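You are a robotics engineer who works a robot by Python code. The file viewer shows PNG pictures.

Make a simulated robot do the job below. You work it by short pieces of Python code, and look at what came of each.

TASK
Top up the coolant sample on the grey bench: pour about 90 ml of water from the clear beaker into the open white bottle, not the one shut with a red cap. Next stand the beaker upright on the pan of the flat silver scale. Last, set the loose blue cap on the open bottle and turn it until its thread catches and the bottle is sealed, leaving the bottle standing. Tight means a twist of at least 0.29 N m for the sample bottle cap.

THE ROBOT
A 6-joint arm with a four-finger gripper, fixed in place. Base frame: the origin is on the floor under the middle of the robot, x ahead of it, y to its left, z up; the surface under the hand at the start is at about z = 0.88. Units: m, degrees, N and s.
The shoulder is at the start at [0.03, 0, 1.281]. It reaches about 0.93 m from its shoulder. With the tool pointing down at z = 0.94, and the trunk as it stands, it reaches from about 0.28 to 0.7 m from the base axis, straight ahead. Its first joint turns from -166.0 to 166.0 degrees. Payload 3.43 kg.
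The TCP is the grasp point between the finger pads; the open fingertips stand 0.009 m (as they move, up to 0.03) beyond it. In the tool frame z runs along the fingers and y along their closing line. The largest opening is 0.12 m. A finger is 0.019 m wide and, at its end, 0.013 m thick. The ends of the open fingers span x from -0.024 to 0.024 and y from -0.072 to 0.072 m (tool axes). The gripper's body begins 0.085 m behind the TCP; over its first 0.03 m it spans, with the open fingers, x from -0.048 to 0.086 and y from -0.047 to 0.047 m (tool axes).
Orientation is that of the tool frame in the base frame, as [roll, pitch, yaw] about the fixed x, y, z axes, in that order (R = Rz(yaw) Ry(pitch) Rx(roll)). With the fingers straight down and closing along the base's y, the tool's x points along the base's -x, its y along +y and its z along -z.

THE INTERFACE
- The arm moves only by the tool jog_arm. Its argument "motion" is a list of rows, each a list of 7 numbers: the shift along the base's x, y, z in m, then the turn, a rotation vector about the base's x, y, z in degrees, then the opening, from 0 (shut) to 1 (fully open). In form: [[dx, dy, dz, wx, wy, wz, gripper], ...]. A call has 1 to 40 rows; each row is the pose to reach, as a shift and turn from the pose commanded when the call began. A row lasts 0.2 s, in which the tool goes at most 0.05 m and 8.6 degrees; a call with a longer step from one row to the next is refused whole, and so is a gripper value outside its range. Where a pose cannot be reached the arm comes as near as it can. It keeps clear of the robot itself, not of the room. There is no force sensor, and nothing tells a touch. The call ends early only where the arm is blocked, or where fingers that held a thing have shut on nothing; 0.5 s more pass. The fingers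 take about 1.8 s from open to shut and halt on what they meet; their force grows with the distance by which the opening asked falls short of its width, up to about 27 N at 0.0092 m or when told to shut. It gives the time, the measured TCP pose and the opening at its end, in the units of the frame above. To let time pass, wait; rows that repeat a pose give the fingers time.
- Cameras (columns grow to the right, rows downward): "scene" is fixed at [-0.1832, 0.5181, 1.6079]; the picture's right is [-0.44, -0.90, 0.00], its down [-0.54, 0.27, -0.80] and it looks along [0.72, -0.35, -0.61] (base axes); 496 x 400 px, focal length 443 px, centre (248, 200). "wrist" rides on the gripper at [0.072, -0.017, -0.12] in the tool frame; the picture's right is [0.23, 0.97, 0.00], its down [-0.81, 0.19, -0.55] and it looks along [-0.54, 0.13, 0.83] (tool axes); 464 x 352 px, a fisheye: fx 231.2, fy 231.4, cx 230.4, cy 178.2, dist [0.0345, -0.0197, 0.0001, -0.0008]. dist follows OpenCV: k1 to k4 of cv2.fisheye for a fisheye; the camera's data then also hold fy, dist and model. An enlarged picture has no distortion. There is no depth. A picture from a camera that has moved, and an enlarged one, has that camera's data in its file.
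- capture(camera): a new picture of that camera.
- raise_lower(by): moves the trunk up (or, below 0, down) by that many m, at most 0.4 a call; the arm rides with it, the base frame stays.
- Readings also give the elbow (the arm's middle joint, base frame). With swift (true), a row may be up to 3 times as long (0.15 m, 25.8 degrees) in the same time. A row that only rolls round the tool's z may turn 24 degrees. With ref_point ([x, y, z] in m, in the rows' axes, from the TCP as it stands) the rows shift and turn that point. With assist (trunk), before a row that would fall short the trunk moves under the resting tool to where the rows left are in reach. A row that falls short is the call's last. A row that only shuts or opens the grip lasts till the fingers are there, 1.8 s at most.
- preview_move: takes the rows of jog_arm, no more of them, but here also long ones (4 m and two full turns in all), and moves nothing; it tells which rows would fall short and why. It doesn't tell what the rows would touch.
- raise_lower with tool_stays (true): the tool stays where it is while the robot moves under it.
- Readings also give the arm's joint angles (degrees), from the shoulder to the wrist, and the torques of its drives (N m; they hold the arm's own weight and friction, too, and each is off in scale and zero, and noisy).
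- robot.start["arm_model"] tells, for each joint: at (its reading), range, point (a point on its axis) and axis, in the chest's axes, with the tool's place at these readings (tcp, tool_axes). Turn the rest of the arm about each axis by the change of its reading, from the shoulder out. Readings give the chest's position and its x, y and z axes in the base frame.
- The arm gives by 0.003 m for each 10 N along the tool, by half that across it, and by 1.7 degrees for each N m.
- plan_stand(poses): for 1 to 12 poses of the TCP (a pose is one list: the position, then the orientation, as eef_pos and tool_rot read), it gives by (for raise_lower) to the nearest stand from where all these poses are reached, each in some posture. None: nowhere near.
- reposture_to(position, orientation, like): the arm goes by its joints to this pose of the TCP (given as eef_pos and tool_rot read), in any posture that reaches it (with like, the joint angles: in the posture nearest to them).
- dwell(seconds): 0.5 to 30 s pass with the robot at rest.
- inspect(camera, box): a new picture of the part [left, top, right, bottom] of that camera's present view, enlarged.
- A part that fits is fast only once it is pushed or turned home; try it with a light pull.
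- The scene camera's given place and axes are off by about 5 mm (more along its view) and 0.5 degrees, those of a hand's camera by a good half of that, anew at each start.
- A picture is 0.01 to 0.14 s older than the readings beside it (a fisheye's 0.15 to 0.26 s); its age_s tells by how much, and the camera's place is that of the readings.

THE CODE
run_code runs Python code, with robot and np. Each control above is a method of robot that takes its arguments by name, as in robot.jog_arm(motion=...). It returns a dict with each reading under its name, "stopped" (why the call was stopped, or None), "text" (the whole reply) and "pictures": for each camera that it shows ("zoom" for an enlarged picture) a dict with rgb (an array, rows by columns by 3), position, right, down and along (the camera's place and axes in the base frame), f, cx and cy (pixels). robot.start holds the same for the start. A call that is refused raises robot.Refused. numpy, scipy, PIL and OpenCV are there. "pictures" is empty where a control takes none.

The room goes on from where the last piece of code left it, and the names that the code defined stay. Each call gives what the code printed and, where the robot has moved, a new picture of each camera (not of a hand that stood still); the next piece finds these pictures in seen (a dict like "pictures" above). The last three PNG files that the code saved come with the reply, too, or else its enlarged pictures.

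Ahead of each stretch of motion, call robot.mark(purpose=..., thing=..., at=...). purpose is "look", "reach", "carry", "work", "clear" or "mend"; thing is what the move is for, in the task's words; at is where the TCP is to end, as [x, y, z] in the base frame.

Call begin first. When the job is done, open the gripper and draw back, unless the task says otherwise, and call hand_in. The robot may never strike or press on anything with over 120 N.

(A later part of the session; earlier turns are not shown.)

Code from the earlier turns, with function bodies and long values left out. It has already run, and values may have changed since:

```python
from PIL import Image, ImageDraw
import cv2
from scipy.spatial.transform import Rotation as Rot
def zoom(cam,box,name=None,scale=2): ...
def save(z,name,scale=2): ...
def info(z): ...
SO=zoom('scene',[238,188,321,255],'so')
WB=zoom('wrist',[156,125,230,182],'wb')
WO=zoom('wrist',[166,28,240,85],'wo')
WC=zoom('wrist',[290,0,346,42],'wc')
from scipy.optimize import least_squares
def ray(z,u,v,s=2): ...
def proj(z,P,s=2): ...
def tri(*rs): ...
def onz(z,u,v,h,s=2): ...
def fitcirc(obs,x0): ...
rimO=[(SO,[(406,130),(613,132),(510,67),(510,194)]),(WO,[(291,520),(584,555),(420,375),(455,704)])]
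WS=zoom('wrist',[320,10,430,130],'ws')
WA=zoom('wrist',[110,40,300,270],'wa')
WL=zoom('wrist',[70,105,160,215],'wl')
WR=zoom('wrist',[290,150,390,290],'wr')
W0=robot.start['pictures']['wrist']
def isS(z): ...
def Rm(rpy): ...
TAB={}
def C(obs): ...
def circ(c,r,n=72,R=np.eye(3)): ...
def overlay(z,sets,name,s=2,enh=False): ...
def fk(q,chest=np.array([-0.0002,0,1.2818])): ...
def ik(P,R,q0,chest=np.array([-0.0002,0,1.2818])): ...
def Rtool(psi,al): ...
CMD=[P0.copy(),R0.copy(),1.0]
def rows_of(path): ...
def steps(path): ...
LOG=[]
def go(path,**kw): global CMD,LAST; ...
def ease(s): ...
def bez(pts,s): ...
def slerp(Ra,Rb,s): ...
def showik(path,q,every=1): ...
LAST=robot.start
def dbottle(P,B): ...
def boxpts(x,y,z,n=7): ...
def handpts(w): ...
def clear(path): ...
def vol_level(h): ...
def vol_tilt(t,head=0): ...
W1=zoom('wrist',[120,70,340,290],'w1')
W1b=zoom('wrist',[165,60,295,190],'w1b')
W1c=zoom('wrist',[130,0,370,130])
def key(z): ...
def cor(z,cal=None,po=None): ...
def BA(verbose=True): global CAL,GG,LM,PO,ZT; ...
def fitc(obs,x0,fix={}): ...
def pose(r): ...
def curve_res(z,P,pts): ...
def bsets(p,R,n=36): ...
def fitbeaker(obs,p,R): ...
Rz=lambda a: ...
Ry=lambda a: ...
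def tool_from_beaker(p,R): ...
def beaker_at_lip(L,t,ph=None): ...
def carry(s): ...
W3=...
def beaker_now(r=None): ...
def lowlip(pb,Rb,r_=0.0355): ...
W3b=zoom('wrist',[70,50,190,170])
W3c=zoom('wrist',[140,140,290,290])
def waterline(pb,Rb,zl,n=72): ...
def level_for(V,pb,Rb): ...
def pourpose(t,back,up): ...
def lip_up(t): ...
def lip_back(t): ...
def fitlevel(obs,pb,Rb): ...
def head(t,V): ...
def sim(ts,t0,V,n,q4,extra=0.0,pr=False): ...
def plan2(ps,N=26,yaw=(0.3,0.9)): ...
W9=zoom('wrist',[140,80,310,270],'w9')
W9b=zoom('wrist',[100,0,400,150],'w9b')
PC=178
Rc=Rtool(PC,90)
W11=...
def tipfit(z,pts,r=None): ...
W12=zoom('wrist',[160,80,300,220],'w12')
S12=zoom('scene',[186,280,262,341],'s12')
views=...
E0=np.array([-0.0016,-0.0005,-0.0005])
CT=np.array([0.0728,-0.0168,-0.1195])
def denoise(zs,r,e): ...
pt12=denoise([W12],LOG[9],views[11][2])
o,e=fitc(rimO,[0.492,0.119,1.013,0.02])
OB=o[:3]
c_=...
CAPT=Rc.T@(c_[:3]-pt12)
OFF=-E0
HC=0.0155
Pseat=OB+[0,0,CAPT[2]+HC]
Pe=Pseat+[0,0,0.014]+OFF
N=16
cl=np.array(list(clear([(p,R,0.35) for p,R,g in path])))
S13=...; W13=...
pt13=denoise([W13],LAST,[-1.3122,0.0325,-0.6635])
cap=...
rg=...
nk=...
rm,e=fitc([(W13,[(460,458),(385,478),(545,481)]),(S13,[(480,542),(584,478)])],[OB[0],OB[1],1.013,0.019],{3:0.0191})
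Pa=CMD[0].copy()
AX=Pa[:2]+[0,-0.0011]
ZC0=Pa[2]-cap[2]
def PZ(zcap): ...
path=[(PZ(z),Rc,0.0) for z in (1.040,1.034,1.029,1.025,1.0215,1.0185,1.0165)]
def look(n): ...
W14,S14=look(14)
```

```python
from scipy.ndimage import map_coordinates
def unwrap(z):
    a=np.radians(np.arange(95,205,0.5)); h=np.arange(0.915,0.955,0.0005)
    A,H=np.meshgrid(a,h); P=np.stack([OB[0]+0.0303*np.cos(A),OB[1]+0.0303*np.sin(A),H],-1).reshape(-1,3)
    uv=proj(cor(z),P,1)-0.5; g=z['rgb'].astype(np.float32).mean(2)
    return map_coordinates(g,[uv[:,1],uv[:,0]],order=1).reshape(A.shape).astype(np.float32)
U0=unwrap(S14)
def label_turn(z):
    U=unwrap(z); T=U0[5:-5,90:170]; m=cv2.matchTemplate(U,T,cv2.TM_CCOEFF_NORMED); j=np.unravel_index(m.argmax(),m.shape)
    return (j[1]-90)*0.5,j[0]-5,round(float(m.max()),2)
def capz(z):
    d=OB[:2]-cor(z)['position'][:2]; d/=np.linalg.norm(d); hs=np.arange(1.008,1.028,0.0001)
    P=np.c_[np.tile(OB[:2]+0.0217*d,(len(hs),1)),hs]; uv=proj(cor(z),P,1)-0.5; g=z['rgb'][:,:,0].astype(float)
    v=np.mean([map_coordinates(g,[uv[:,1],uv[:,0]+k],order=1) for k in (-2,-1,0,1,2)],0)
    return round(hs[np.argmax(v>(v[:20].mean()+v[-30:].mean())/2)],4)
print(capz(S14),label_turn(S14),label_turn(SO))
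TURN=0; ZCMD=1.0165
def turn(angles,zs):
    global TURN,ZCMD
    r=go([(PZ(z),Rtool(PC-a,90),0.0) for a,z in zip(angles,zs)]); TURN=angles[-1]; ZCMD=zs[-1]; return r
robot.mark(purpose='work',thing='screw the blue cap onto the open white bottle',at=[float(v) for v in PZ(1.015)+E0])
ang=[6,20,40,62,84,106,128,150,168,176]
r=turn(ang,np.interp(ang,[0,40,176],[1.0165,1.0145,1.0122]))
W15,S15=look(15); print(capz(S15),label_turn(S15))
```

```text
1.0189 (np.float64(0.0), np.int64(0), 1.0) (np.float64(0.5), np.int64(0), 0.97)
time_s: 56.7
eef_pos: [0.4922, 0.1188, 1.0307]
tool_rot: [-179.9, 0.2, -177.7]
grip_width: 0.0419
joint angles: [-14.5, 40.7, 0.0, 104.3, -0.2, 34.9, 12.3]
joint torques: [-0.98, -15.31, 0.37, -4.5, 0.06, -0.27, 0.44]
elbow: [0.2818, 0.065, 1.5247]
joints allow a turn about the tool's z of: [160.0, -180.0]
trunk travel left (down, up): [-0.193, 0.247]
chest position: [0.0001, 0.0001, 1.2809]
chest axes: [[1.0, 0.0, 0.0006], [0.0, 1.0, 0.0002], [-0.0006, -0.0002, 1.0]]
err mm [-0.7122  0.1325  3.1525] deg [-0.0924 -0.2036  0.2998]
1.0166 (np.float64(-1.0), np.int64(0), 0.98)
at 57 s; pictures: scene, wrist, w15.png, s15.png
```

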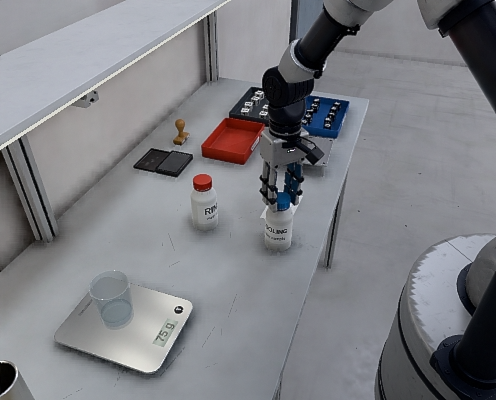

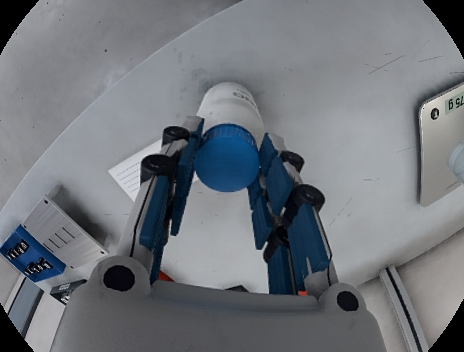

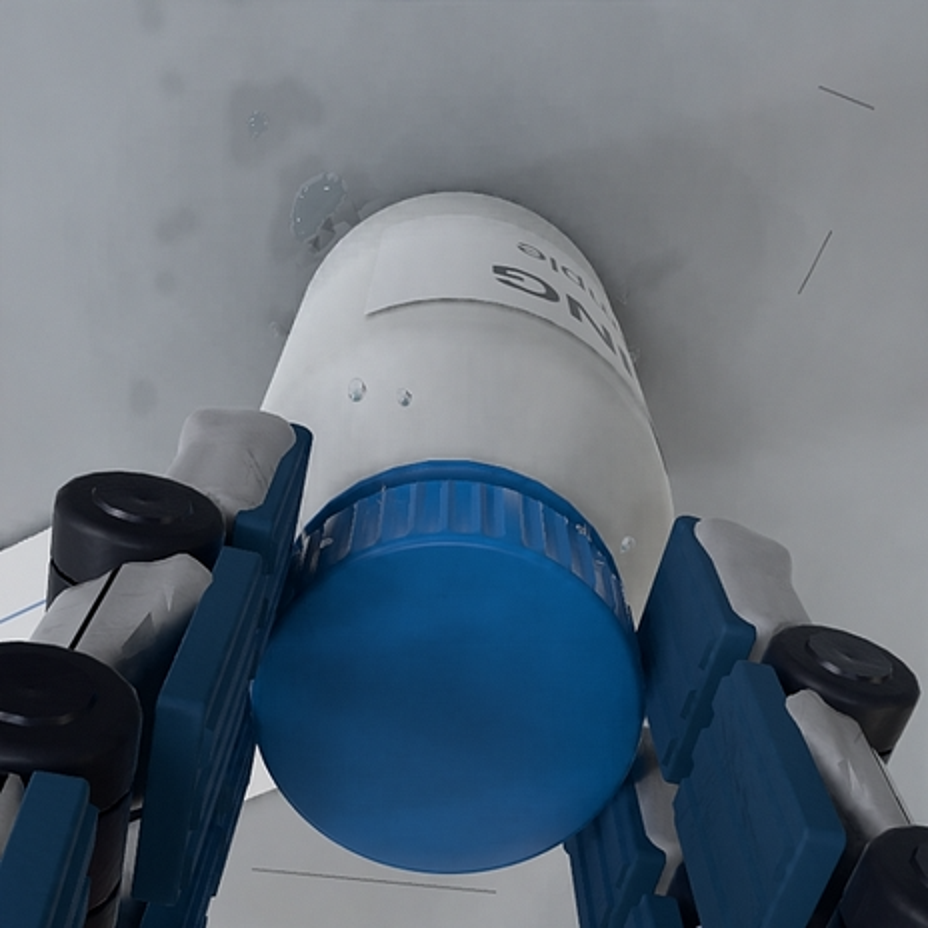

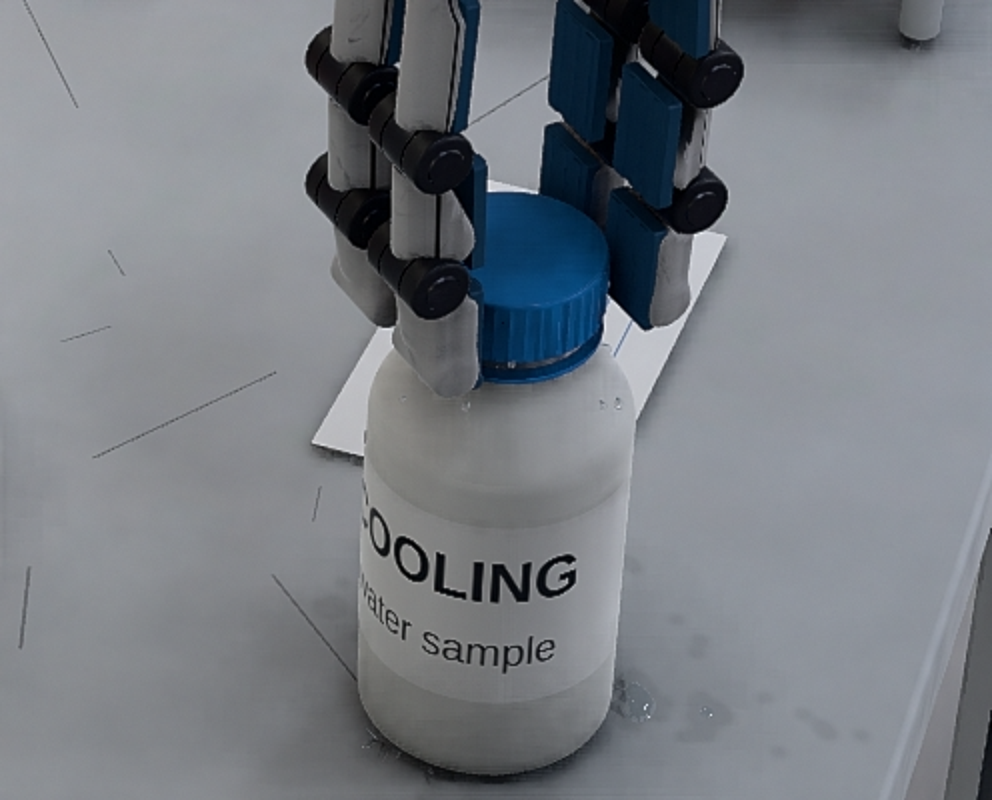

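```python
ang=[182,196,214,232,248,260,266]
r=turn(ang,[1.011,1.009,1.007,1.0055,1.0046,1.0042,1.004])
W16,S16=look(16); print(capz(S16),label_turn(S16))
```

```text
Traceback (most recent call last):
  File "code37", line 3, in <module>
    r=turn(ang,[1.011,1.009,1.007,1.0055,1.0046,1.0042,1.004])
  File "code36", line 21, in turn
    r=go([(PZ(z),Rtool(PC-a,90),0.0) for a,z in zip(angles,zs)]); TURN=angles[-1]; ZCMD=zs[-1]; return r
  File "code10", line 27, in go
    r=robot.jog_arm(motion=rows_of(path),**kw); LAST=r; LOG.append(r)
Refused: row 2 steps farther than a row can; nothing moved
at 57 s; pictures: scene, wrist
```

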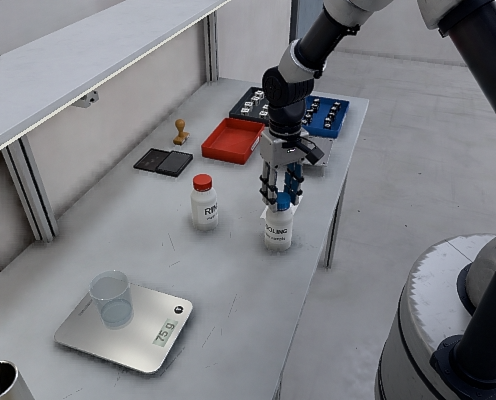

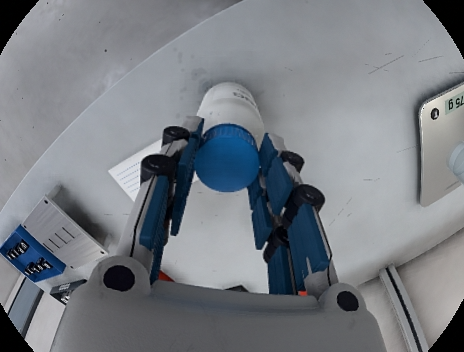

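```python
ang=[182,190,198,206,222,240,256,266]
r=turn(ang,[1.011,1.009,1.007,1.0055,1.005,1.0046,1.0042,1.004])
W16,S16=look(16); print(capz(S16),label_turn(S16))
```

```text
time_s: 58.9
eef_pos: [0.493, 0.1191, 1.0288]
tool_rot: [180.0, 0.1, 92.7]
grip_width: 0.0419
joint angles: [-14.5, 41.2, 0.0, 103.7, -0.2, 35.2, 102.0]
joint torques: [-0.76, -8.55, 0.48, -1.91, 0.21, -0.72, 0.55]
elbow: [0.2813, 0.0609, 1.5207]
joints allow a turn about the tool's z of: [70.0, -270.0]
trunk travel left (down, up): [-0.193, 0.247]
chest position: [-0.0028, -0.0005, 1.2813]
chest axes: [[1.0, 0.0, 0.0016], [0.0, 1.0, 0.0004], [-0.0016, -0.0004, 1.0]]
err mm [0.0878 0.4325 9.4525] deg [-0.0999 -0.0041  0.7   ]
1.008 (np.float64(-14.0), np.int64(1), 0.96)
at 59 s; pictures: scene, wrist, w16.png, s16.png
```

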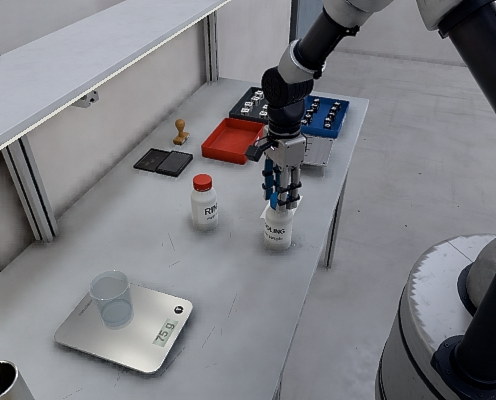

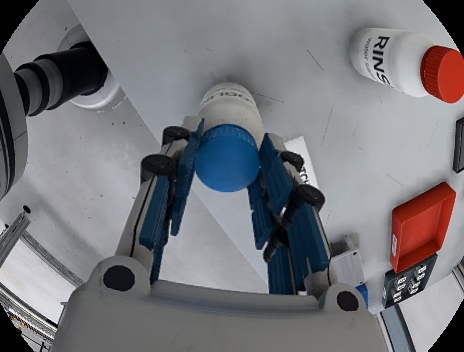

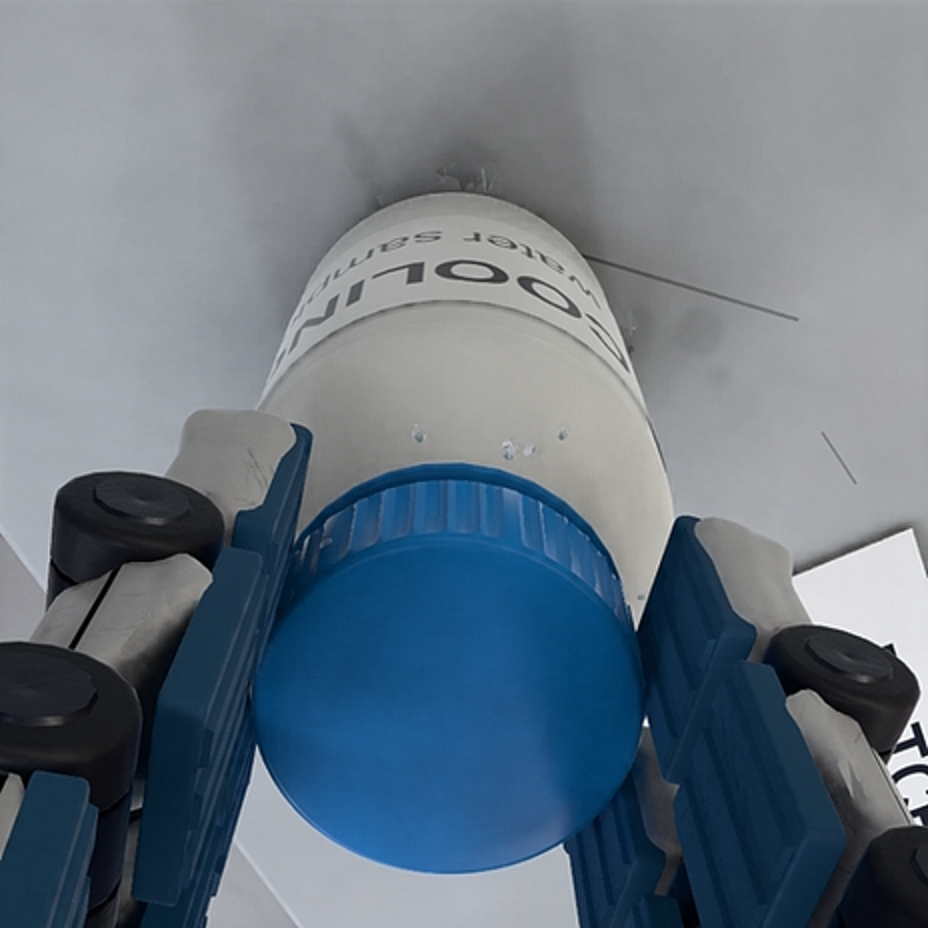

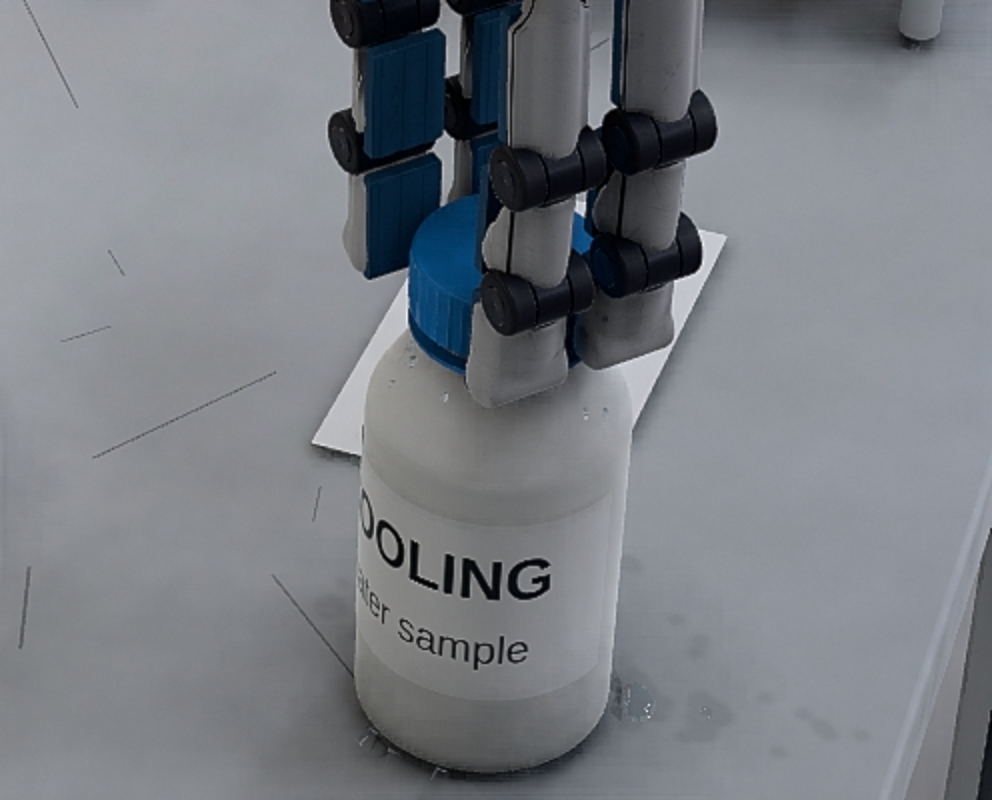

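```python
r=robot.capture(camera='scene'); print(r['text'],list(r))
base=[robot.start['joint torques'][6]]+[l['joint torques'][6] for l in LOG[:12]]; print(base,np.mean(base),np.std(base))
for i in range(3):
    r=robot.dwell(seconds=0.5); print(r['joint torques'],r['tool_rot'],r['joint angles'])
```

```text
taken ['stopped', 'text', 'taken', 'pictures']
[0.21, 0.32, 0.4, 0.35, 0.35, 0.4, 0.3, 0.43, 0.23, 0.32, 0.28, 0.4, 0.37] 0.33538461538461534 0.06488040887372166
[-1.25, -8.87, 0.13, -1.29, 0.08, -0.75, 0.58] [179.8, 0.1, 92.5] [-14.5, 41.2, 0.0, 103.6, -0.2, 35.2, 102.1]
[-1.0, -8.53, 0.31, -1.51, 0.07, -0.76, 0.55] [179.8, 0.1, 92.5] [-14.5, 41.2, 0.0, 103.6, -0.2, 35.2, 102.2]
[-1.3, -8.43, 0.45, -2.2, 0.05, -0.75, 0.46] [179.8, 0.1, 92.4] [-14.5, 41.2, 0.0, 103.6, -0.2, 35.2, 102.2]
at 60 s; pictures: scene, wrist
```

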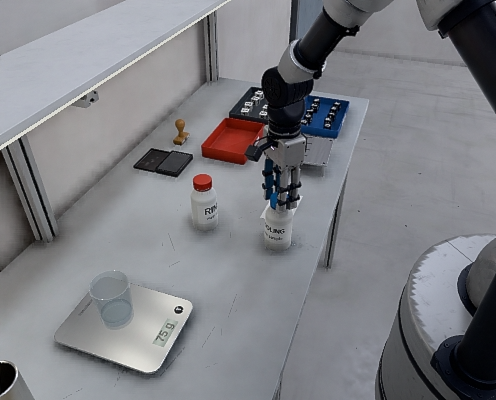

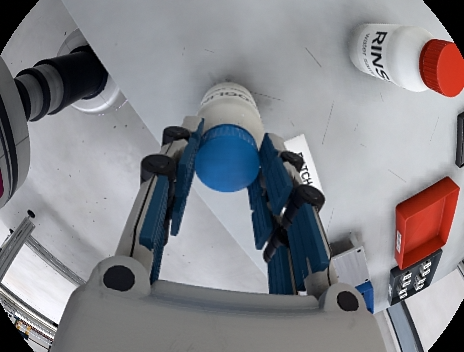

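```python
r=turn([266,266,266.5,269,273,276.5,278],[1.0015,0.9985,0.9962,0.9955,0.9955,0.9955,0.9955])
W17,S17=look(17); print(label_turn(S17))
```

```text
time_s: 62.4
eef_pos: [0.4927, 0.1207, 1.0279]
tool_rot: [179.5, -0.3, 80.4]
grip_width: 0.0419
joint angles: [-14.4, 41.4, 0.0, 103.7, 0.1, 34.3, 113.9]
joint torques: [-0.78, -0.13, 0.29, 2.1, -0.23, -0.47, 0.58]
elbow: [0.2842, 0.0641, 1.5219]
joints allow a turn about the tool's z of: [50.0, -280.0]
trunk travel left (down, up): [-0.193, 0.247]
chest position: [-0.0031, -0.001, 1.281]
chest axes: [[1.0, 0.0, 0.0026], [0.0, 1.0, 0.0004], [-0.0026, -0.0004, 1.0]]
err mm [-0.2122  2.0325 17.0525] deg [ 0.2105 -0.5438  0.3987]
(np.float64(-26.0), np.int64(1), 0.86)
at 63 s; pictures: scene, wrist, w17.png, s17.png
```

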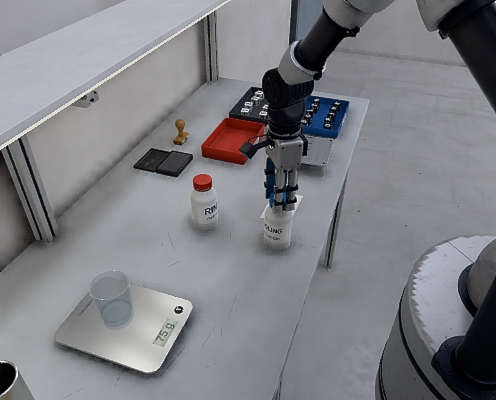

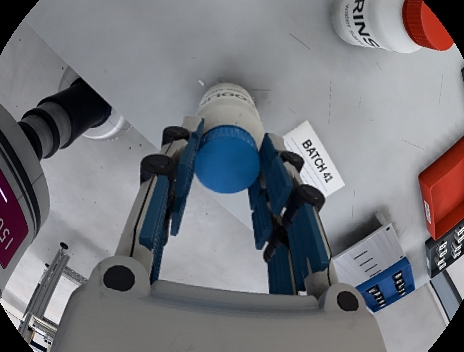

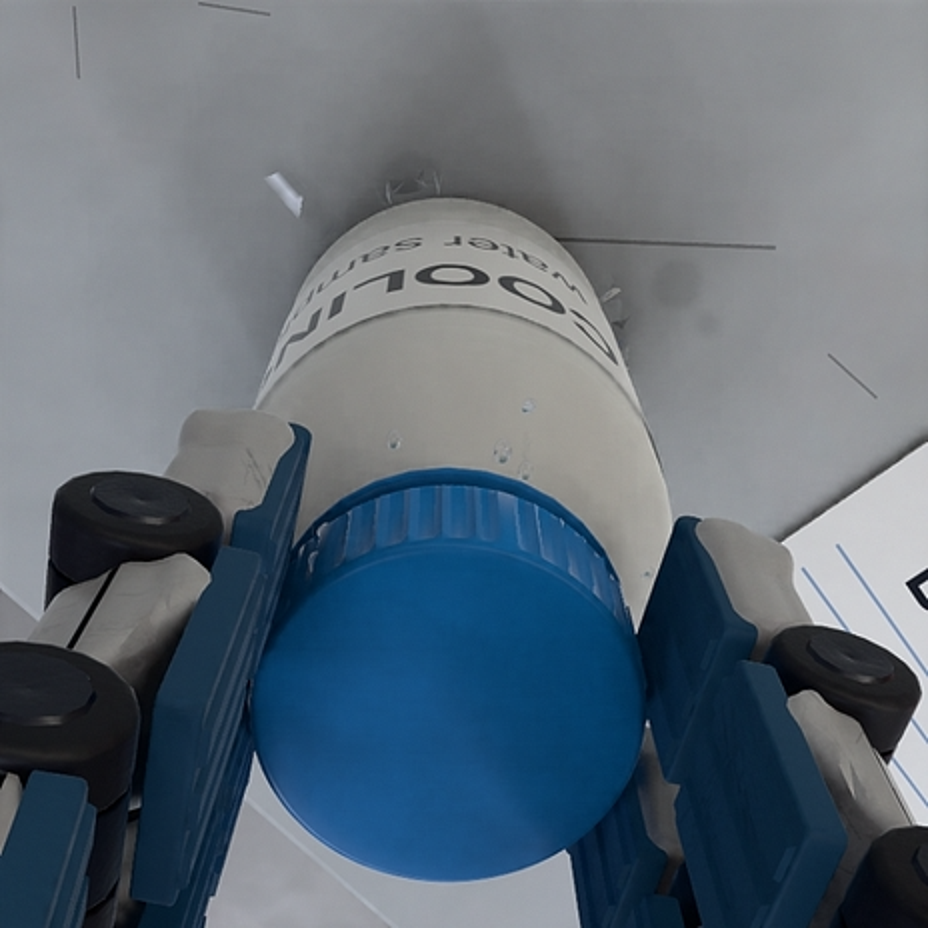

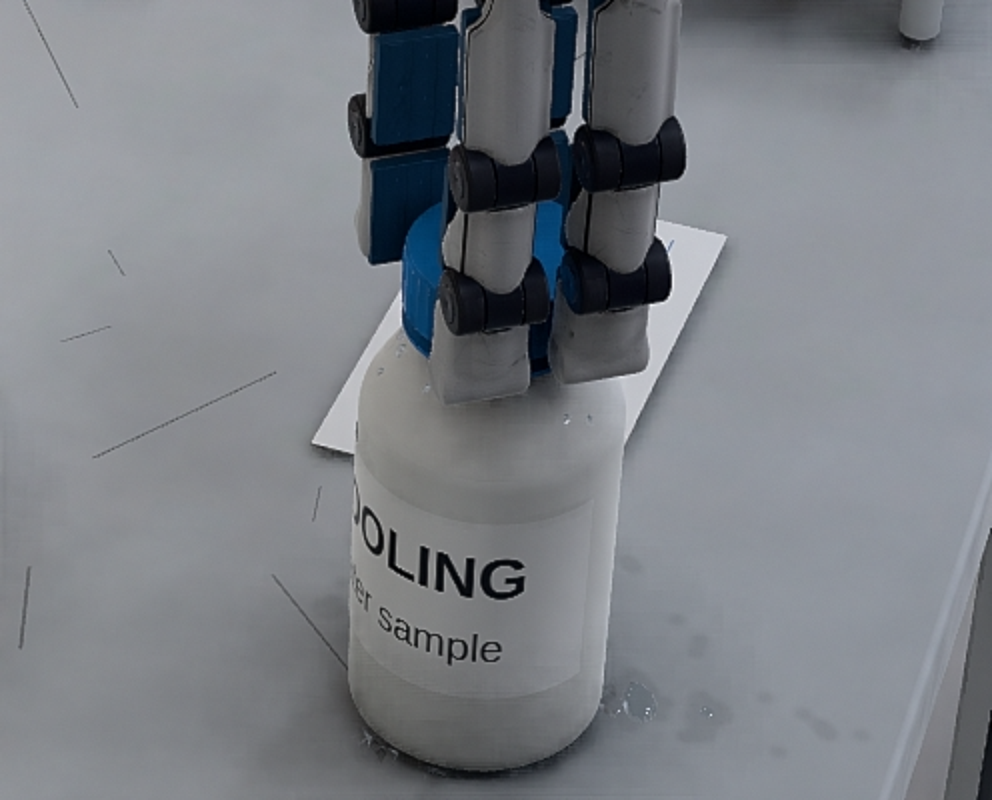

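```python
def toolcam(z):
    o=dict(z); c=cor(W13)
    o['position']=Rc.T@(c['position']-pt13)
    for k in ('right','down','along'): o[k]=Rc.T@c[k]
    return o
def capfit(z):
    c=toolcam(z); g=z['rgb'].astype(float); bl=g[:,:,2]-g[:,:,0]; pts=[]
    for a in np.radians(np.arange(52,160,6)):
        rr=np.arange(70,115,0.1); u=224+rr*np.cos(a); v=352+rr*np.sin(a)
        p=map_coordinates(bl,[v-0.5,u-0.5],order=1); j=np.argmax(p<0.5*p[:60].mean()); pts.append((2*u[j],2*v[j]))
    s=least_squares(lambda x:curve_res(c,circ([0.0005,x[0],x[1]],0.0215,360),pts),[0,0.015],x_scale=0.001,loss='soft_l1',f_scale=0.2)
    return s.x,np.abs(s.fun).max()
def unw(z,cx,cy,r_,zs):
    c=toolcam(z); a=np.radians(np.arange(-70,45,0.2)); A,H=np.meshgrid(a,zs)
    P=np.stack([cx+r_*np.cos(A),cy+r_*np.sin(A),H],-1).reshape(-1,3); uv=proj(c,P,1)-0.5
    return map_coordinates(z['rgb'].astype(float).mean(2),[uv[:,1],uv[:,0]],order=3).reshape(A.shape).astype(np.float32)
ims=[];labs=[]
for z in (W14,W15,W16,W17):
    (y,zz),e=capfit(z); print(y,zz,e)
    ims.append(unw(z,0.0005,y,0.0217,zz+np.arange(0.001,0.015,0.0002)))
    labs.append(unw(z,0.0005,y,0.0303,zz+np.arange(0.05,0.11,0.0005)))
def shift(a,b):
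    m=cv2.matchTemplate(b,a[8:-8,130:-130],cv2.TM_CCOEFF_NORMED); p=m.max(0)
    return [(round((j-130)*0.2,1),round(float(p[j]),2)) for j in range(1,len(p)-1) if p[j]>p[j-1] and p[j]>=p[j+1] and p[j]>0.4]
print('ribs 15-16',shift(ims[1],ims[2])); print('ribs 16-17',shift(ims[2],ims[3])); print('label 16-17',shift(labs[2],labs[3]))
nz=lambda a:np.clip((a-a.mean())/a.std()*50+128,0,255)
Image.fromarray(np.vstack([nz(a) for a in ims+labs[2:]]).astype(np.uint8)).resize((1150,1040)).save('u.png')
S18=zoom('scene',[250,185,310,255],'s18')
```

```text
7.739217334153494e-05 0.014698545175695141 0.07867330051130479
2.0612830791533057e-05 0.014784878982156158 0.0880301647774305
6.0434511875130754e-05 0.014647850798101813 0.03697210094204407
-2.383533692042862e-05 0.013187100517655067 0.08518682797222148
ribs 15-16 [(-23.6, 0.4), (-17.4, 0.48), (-16.0, 0.46), (-11.8, 0.41), (-8.8, 0.45), (-6.8, 0.54), (0.0, 0.53), (2.6, 0.44)]
ribs 16-17 [(-24.8, 0.52), (-21.6, 0.56), (-19.0, 0.56), (-15.8, 0.47), (-10.2, 0.62), (-8.2, 0.55), (-3.2, 0.46), (-1.2, 0.92), (5.8, 0.41), (8.0, 0.57)]
label 16-17 [(-5.4, 0.74), (17.2, 0.61)]
at 63 s; pictures: u.png, s18.png
```

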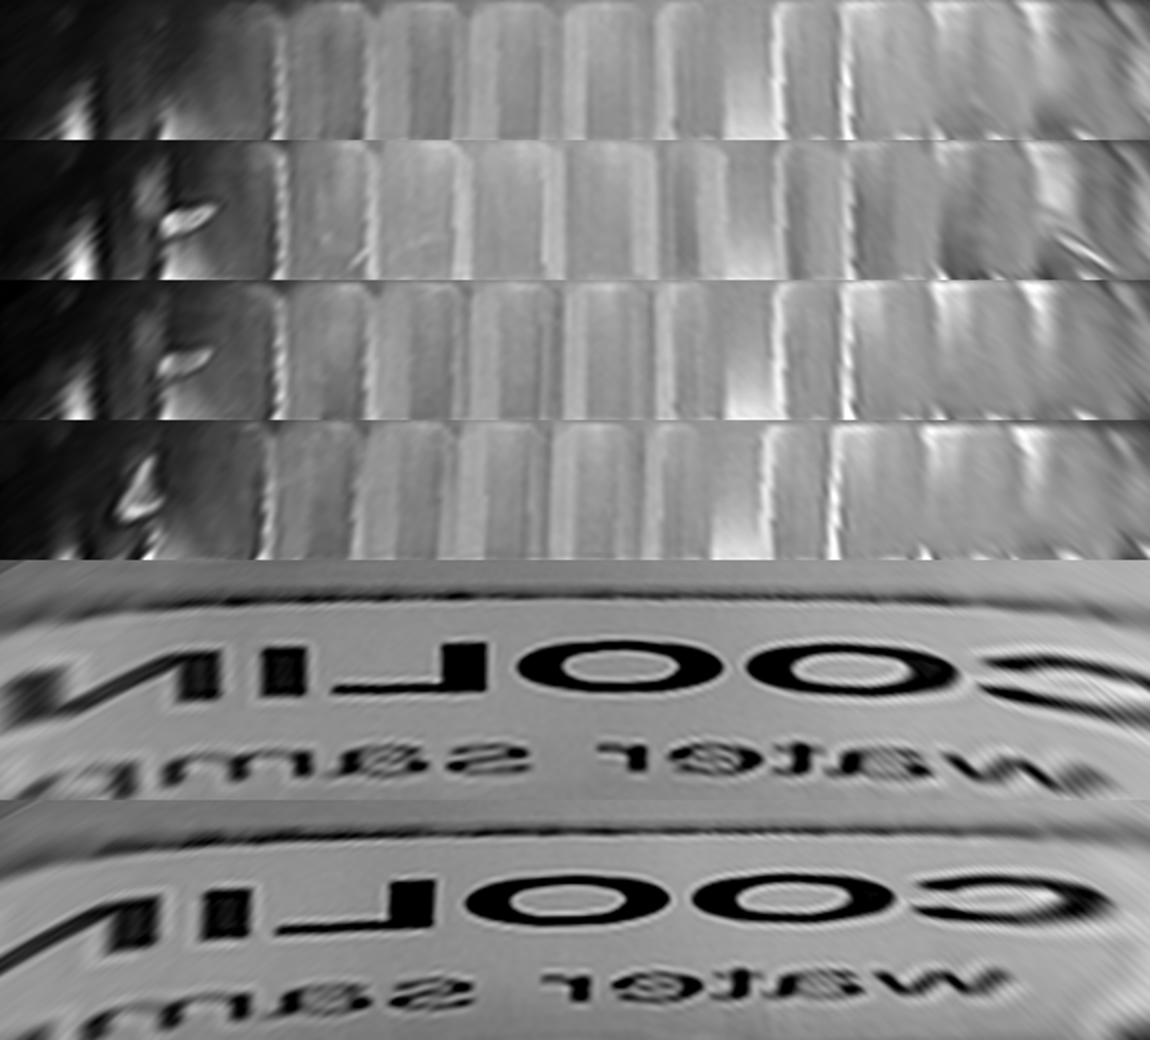

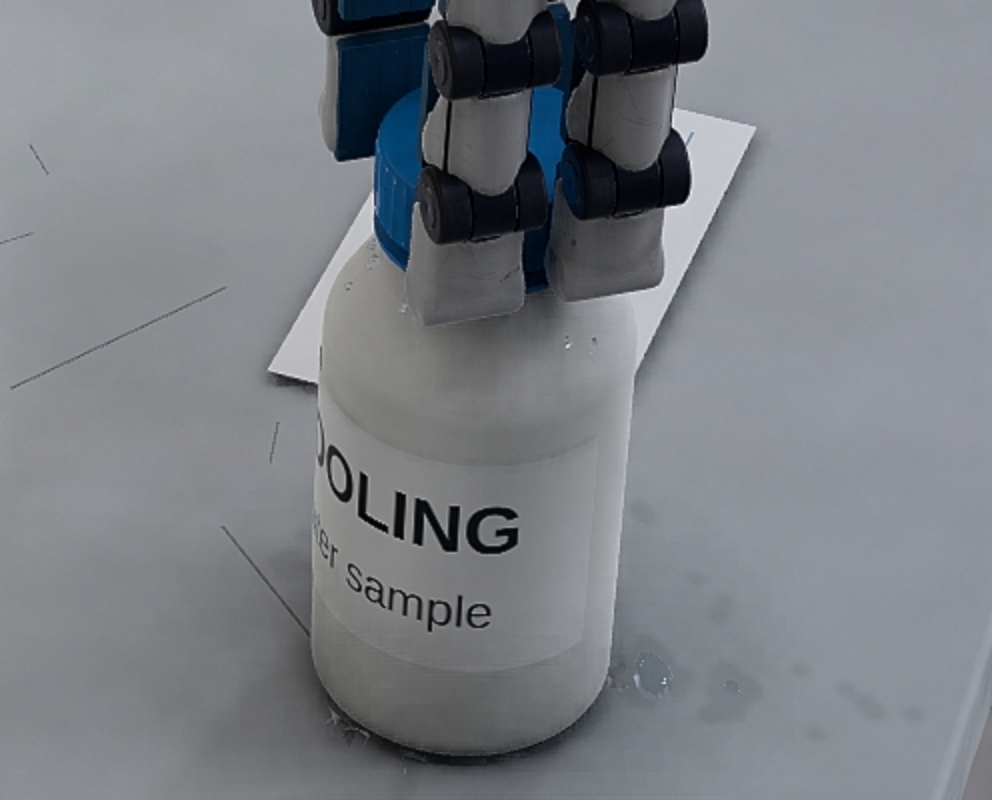

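```python
TQ=[]
for i in range(5):
    r=robot.dwell(seconds=0.5); TQ.append(r['joint torques']); print(r['joint torques'],r['eef_pos'],r['tool_rot'],r['joint angles'])
print(np.mean(TQ,0))
def jac(q):
    p,R,pts=fk(q); J=[]
    for i in (0,1,3,4,5,6):
        d=np.array(q,float); d[i]+=0.01; p2,R2,_=fk(d); J.append(np.r_[p2-p,Rot.from_matrix(R2@R.T).as_rotvec()]/np.radians(0.01))
    return np.array(J)
for l in LOG: print(l['joint angles'],l['joint torques'])
tau0=np.array([-1.3,-20.9,-6.4,-0.03,-0.08,0.335])
def wrench(tq,q): return np.linalg.solve(jac(q),np.array(tq)[[0,1,3,4,5,6]]-tau0)
print('wrench by hand',wrench(np.mean(TQ,0),r['joint angles']))
print('earlier',wrench([-1.08,-8.6,0,-1.73,0.1,-0.745,0.535],r['joint angles']))
```

```text
[0.18, -0.19, 0.25, 2.42, -0.17, -0.52, 0.53] [0.4928, 0.1206, 1.0279] [179.5, -0.3, 80.4] [-14.4, 41.4, 0.0, 103.7, 0.1, 34.4, 114.0]
[0.54, -0.65, -0.07, 2.14, -0.34, -0.5, 0.46] [0.4928, 0.1206, 1.0278] [179.5, -0.3, 80.4] [-14.4, 41.4, 0.0, 103.7, 0.1, 34.4, 114.1]
[-0.41, -0.66, 0.39, 1.93, -0.22, -0.4, 0.5] [0.4928, 0.1206, 1.0278] [179.5, -0.3, 80.3] [-14.4, 41.4, 0.0, 103.7, 0.1, 34.4, 114.1]
[-0.58, 0.02, 0.44, 2.19, -0.2, -0.36, 0.54] [0.4928, 0.1206, 1.0278] [179.5, -0.3, 80.3] [-14.4, 41.4, 0.0, 103.7, 0.1, 34.4, 114.2]
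[0.29, -1.03, 0.02, 2.42, -0.3, -0.4, 0.37] [0.4928, 0.1206, 1.0278] [179.5, -0.3, 80.3] [-14.4, 41.4, 0.0, 103.7, 0.1, 34.4, 114.2]
[ 0.004 -0.502  0.206  2.22  -0.246 -0.436  0.48 ]
[6.7, 62.8, 0.0, 99.5, 119.8, 46.6, -161.5] [-1.12, -23.75, -0.09, -4.89, 0.46, 1.88, 0.32]
[1.1, 72.7, 0.0, 85.0, 122.0, 42.7, -157.6] [-1.35, -25.81, 0.7, -5.95, 0.47, 1.77, 0.4]
[-1.6, 32.1, 0.0, 123.7, 33.2, 19.1, -84.9] [-0.59, -17.88, 0.53, -5.27, 0.15, -0.14, 0.35]
[-8.5, 34.3, 0.0, 115.0, -0.5, 31.1, -46.3] [-1.89, -19.34, 0.3, -5.58, -0.13, -0.09, 0.35]
[-5.3, 32.3, 0.0, 119.8, 13.3, 23.9, -62.2] [-1.46, -18.53, 0.17, -5.49, 0.01, -0.2, 0.4]
[-36.5, 65.8, 0.0, 93.8, 112.3, 47.1, -157.5] [-0.82, -25.2, 0.2, -4.94, 0.59, 2.0, 0.3]
[-36.3, 68.7, 0.0, 91.7, 112.9, 47.4, -158.7] [-1.74, -21.81, 0.44, -4.51, 0.27, 1.22, 0.43]
[-36.3, 68.9, 0.0, 91.5, 113.0, 47.4, -158.9] [-1.25, -24.03, -0.02, -5.45, 0.5, 1.82, 0.23]
[-45.3, 48.4, 0.0, 108.5, 0.0, 23.1, -132.7] [-1.25, -20.84, -0.16, -4.33, 0.04, -0.07, 0.32]
[-45.0, 54.6, 0.0, 107.0, 0.1, 18.4, -133.1] [-1.24, -20.74, 0.02, -3.98, -0.08, -0.18, 0.28]
[-14.5, 37.7, 0.0, 103.9, 0.0, 38.4, -163.6] [-1.66, -20.28, 0.07, -6.76, -0.03, -0.09, 0.4]
[-14.3, 40.6, 0.0, 104.1, 0.1, 35.4, -163.8] [-1.16, -17.67, 0.22, -5.11, -0.11, -0.29, 0.37]
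[-14.5, 40.7, 0.0, 104.3, -0.2, 34.9, 12.3] [-0.98, -15.31, 0.37, -4.5, 0.06, -0.27, 0.44]
[-14.5, 41.2, 0.0, 103.7, -0.2, 35.2, 102.0] [-0.76, -8.55, 0.48, -1.91, 0.21, -0.72, 0.55]
[-14.4, 41.4, 0.0, 103.7, 0.1, 34.3, 113.9] [-0.78, -0.13, 0.29, 2.1, -0.23, -0.47, 0.58]
wrench by hand [  2.3241  -1.891  -43.3757   0.0217   0.0027  -0.145 ]
earlier [  2.1678   0.5162 -27.111    0.0022  -0.173   -0.2005]
at 65 s; pictures: scene, wrist
```

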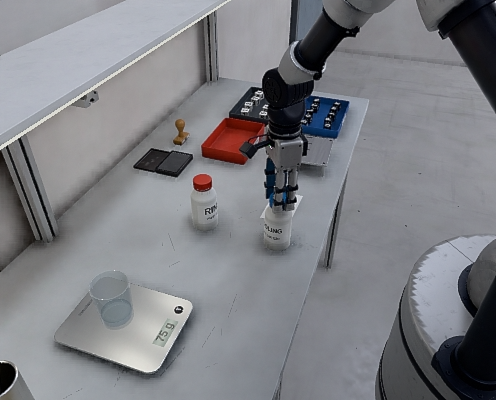

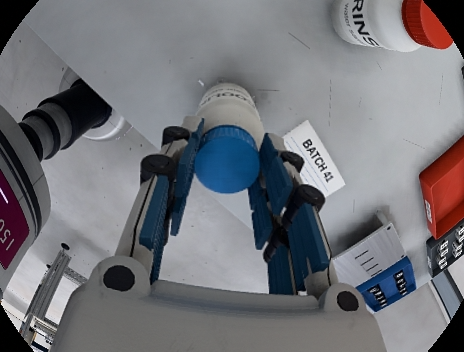

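```python
robot.mark(purpose='work',thing='blue cap: light pull, then new grip on its top for the last twist',at=[float(v) for v in PZ(1.034)+E0])
Rb_=Rtool(PC-254,90)
path=[(PZ(z),Rtool(PC-a,90),0.0) for a,z in [(278,0.999),(278,1.006),(278,1.012),(277.5,1.0145),(273,1.015),(265,1.015),(257,1.0148),(254,1.014)]]
path+=[(PZ(1.014),Rb_,0.46)]
path+=[(PZ(z),Rb_,g) for z,g in [(1.019,0.46),(1.028,0.46),(1.034,0.46),(1.035,0.46)]]+[(PZ(1.035),Rb_,0.187)]
r=go(path); TURN=254
W19,S19=look(19); print(capz(S19),label_turn(S19))
```

```text
time_s: 69.2
eef_pos: [0.4902, 0.1179, 1.0504]
tool_rot: [179.8, 0.1, 103.8]
grip_width: 0.0222
joint angles: [-14.5, 38.3, 0.0, 104.5, -0.2, 37.0, 90.9]
joint torques: [-0.85, -19.46, 0.77, -6.67, 0.02, 0.05, 0.32]
elbow: [0.2707, 0.0639, 1.5353]
joints allow a turn about the tool's z of: [80.0, -260.0]
trunk travel left (down, up): [-0.193, 0.247]
chest position: [-0.0011, 0.0005, 1.2817]
chest axes: [[1.0, 0.0, 0.0], [0.0, 1.0, 0.0], [0.0, 0.0, 1.0]]
err mm [-2.7122 -0.7675  0.0525] deg [-0.049  -0.2182 -0.1998]
1.0203 (np.float64(4.5), np.int64(0), 0.96)
at 69 s; pictures: scene, wrist, w19.png, s19.png
```

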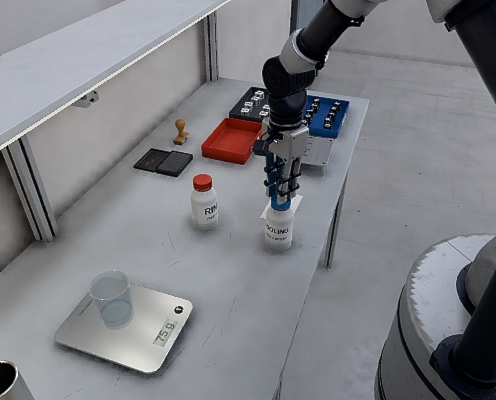

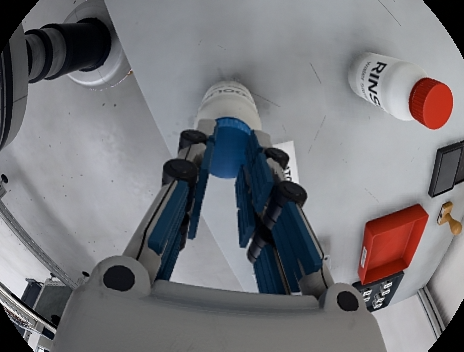

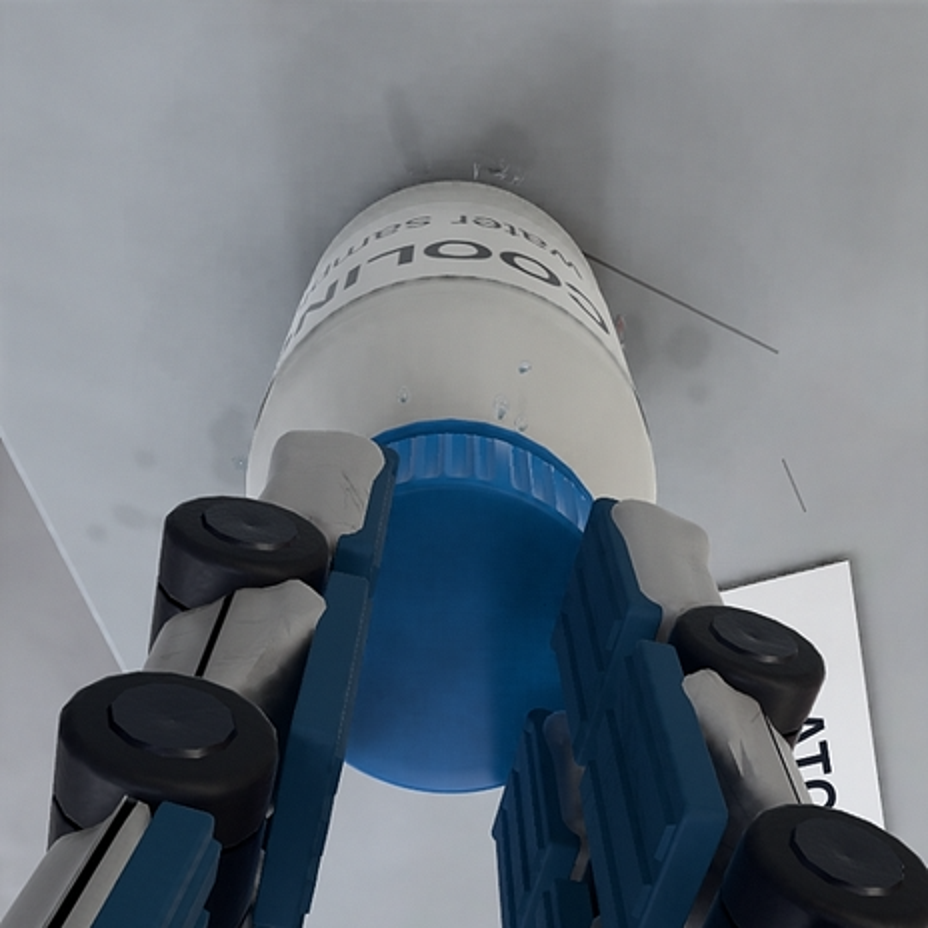

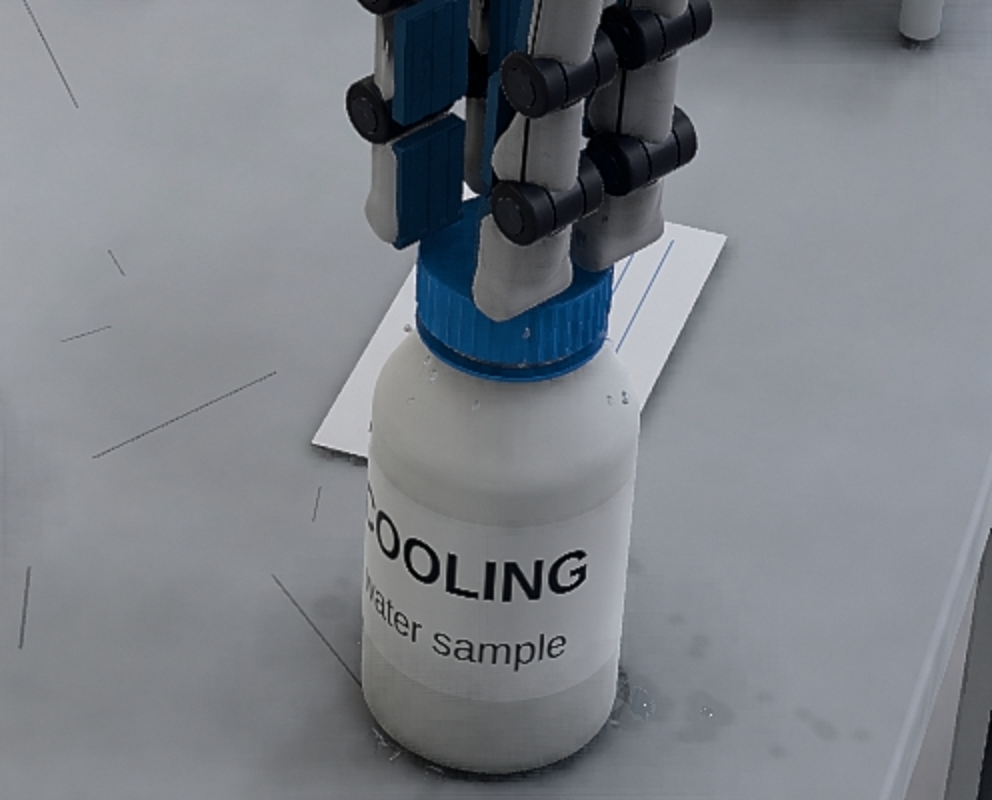

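```python
c=toolcam(W19)
s=least_squares(lambda x:curve_res(c,circ(x,0.0215,360),[(450,474),(400,482),(520,490),(580,531),(450,794),(345,761),(500,787),(390,783)]),[0,0,0.034],x_scale=0.001); print(s.x,np.round(s.fun,2))
G2=0.187
def PZ2(z,d=(0,0)): return PZ(z)+[d[0],d[1],0]
D0=np.array([-0.0003,-0.0006]); D1=D0+[-0.0010,-0.0003]
robot.mark(purpose='work',thing='press on the blue cap and twist it tight',at=[float(v) for v in PZ(1.029)+E0])
zs=[1.032,1.029,1.025,1.020,1.015,1.010,1.007,1.0055]
path=[(PZ2(z,D0+(D1-D0)*np.clip((1.029-z)/0.0235,0,1)),Rb_,G2) for z in zs]
r=go(path); print(wrench(r['joint torques'],r['joint angles']))
W20,S20=look(20); print(label_turn(S20))
```

```text
[ 0.0004 -0.0001  0.0324] [ 0.23 -0.05 -0.02 -0.18  0.16 -0.16  0.1  -0.07]
time_s: 71.6
eef_pos: [0.4948, 0.1199, 1.0461]
tool_rot: [179.2, 0.1, 103.7]
grip_width: 0.0216
joint angles: [-14.4, 38.9, 0.0, 104.1, 0.0, 36.2, 90.6]
joint torques: [-0.73, -17.0, 0.27, -4.24, -0.19, 0.34, 0.39]
elbow: [0.2722, 0.0658, 1.5338]
joints allow a turn about the tool's z of: [80.0, -260.0]
trunk travel left (down, up): [-0.193, 0.247]
chest position: [0.0002, -0.0016, 1.2826]
chest axes: [[1.0, 0.0, 0.0004], [0.0, 1.0, 0.0001], [-0.0004, -0.0001, 1.0]]
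stopped in row 8: the arm was blocked; the commanded pose is now the measured one
STOPPED stopped in row 8: the arm was blocked; the commanded pose is now the measured one
err mm [ 3.1878  2.1325 25.2525] deg [ 0.0944 -0.8007 -0.2993]
[-0.0945 -1.129  -7.3088 -0.1517  0.274  -0.0562]
(np.float64(5.0), np.int64(-1), 0.92)
at 72 s; pictures: scene, wrist, w20.png, s20.png
```

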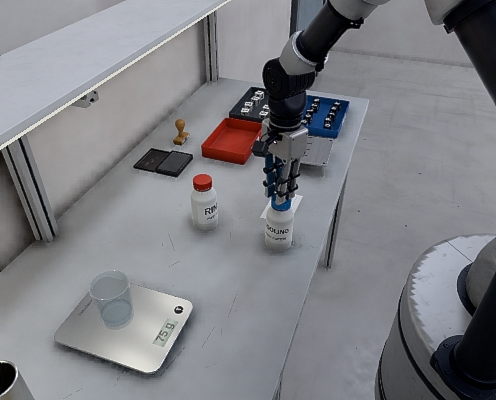

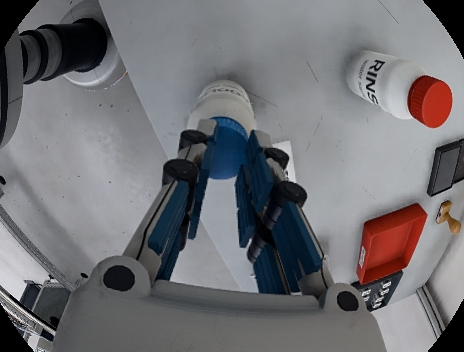

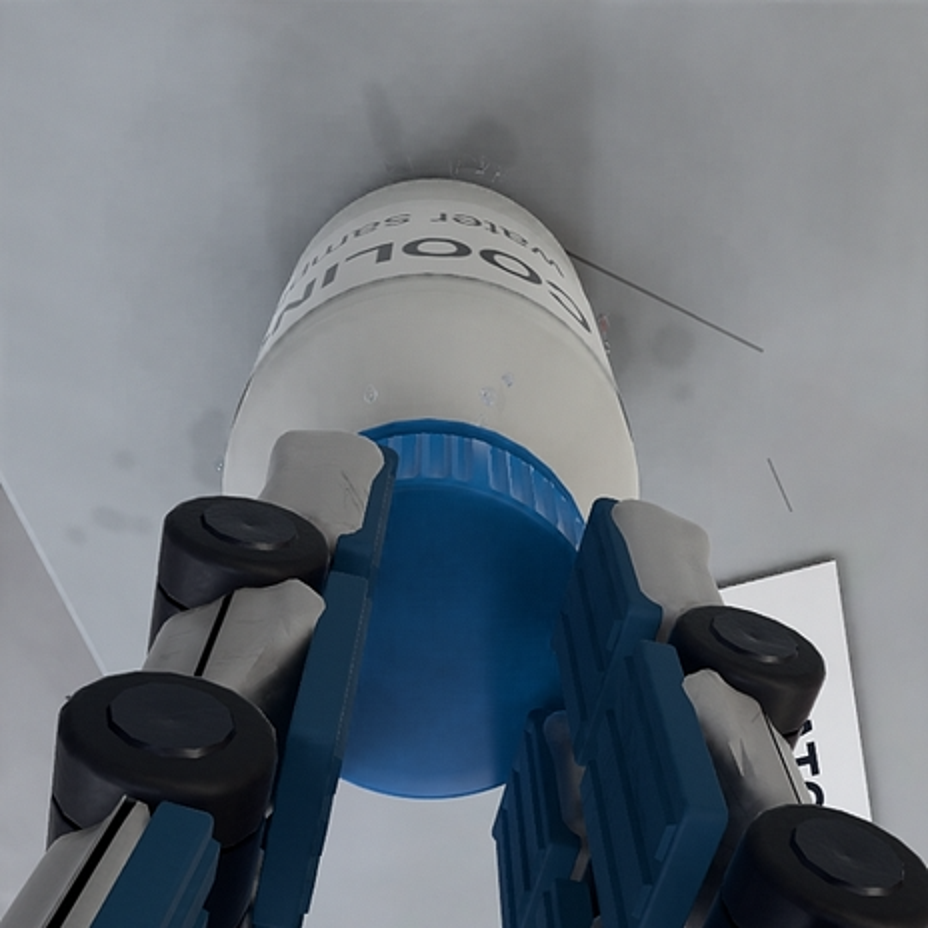

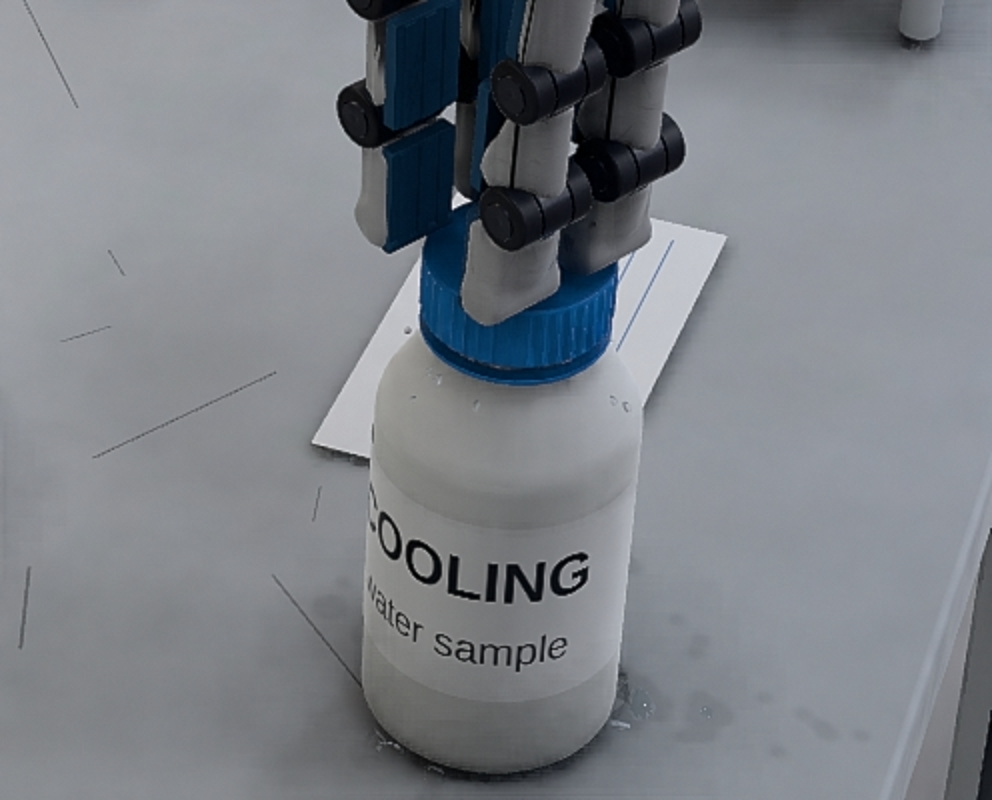

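```python
c=toolcam(W20)
s=least_squares(lambda x:curve_res(c,circ(x,0.0215,360),[(435,479),(400,483),(510,496),(575,543),(435,799),(342,777),(495,787),(385,794)]),[0,0,0.034],x_scale=0.001); print(s.x,np.round(s.fun,2)); CC=s.x
pt,Rt=pose(LAST)
CMD=[pt+[0,0,-0.002],Rt.copy(),G2]
Rb_=Rtool(PC-254,90)
capw=pt+Rt@CC
tgt=capw+[0,0,CC[2]+0.003]; print(tgt-pt)
robot.mark(purpose='mend',thing='centre the fingertips on the blue cap',at=[float(v) for v in tgt])
r=go([(pt+[0,0,0.002],Rt,G2),((pt+tgt)/2+[0,0,0.002],slerp(Rt,Rb_,0.5),G2),(tgt,Rb_,G2)])
W21,S21=look(21); print(label_turn(S21))
```

```text
[ 0.0003 -0.0021  0.0305] [ 0.05 -0.18  0.03  0.12  0.02  0.07 -0.26  0.14]
[-0.0016 -0.0002  0.003 ]
time_s: 73.0
eef_pos: [0.4923, 0.1194, 1.0487]
tool_rot: [-179.9, 0.0, 104.2]
grip_width: 0.0221
joint angles: [-14.5, 38.7, 0.0, 104.0, 0.0, 37.3, 90.3]
joint torques: [-0.84, -19.74, -0.09, -5.67, -0.08, -0.1, 0.32]
elbow: [0.2712, 0.0619, 1.536]
joints allow a turn about the tool's z of: [80.0, -260.0]
trunk travel left (down, up): [-0.193, 0.247]
chest position: [-0.0004, 0.001, 1.2814]
chest axes: [[1.0, 0.0, 0.0001], [0.0, 1.0, 0.0], [-0.0001, 0.0, 1.0]]
err mm [-0.8637 -0.3043 -0.3738] deg [-0.0244  0.097   0.2   ]
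(np.float64(4.5), np.int64(0), 0.95)
at 73 s; pictures: scene, wrist, w21.png, s21.png
```

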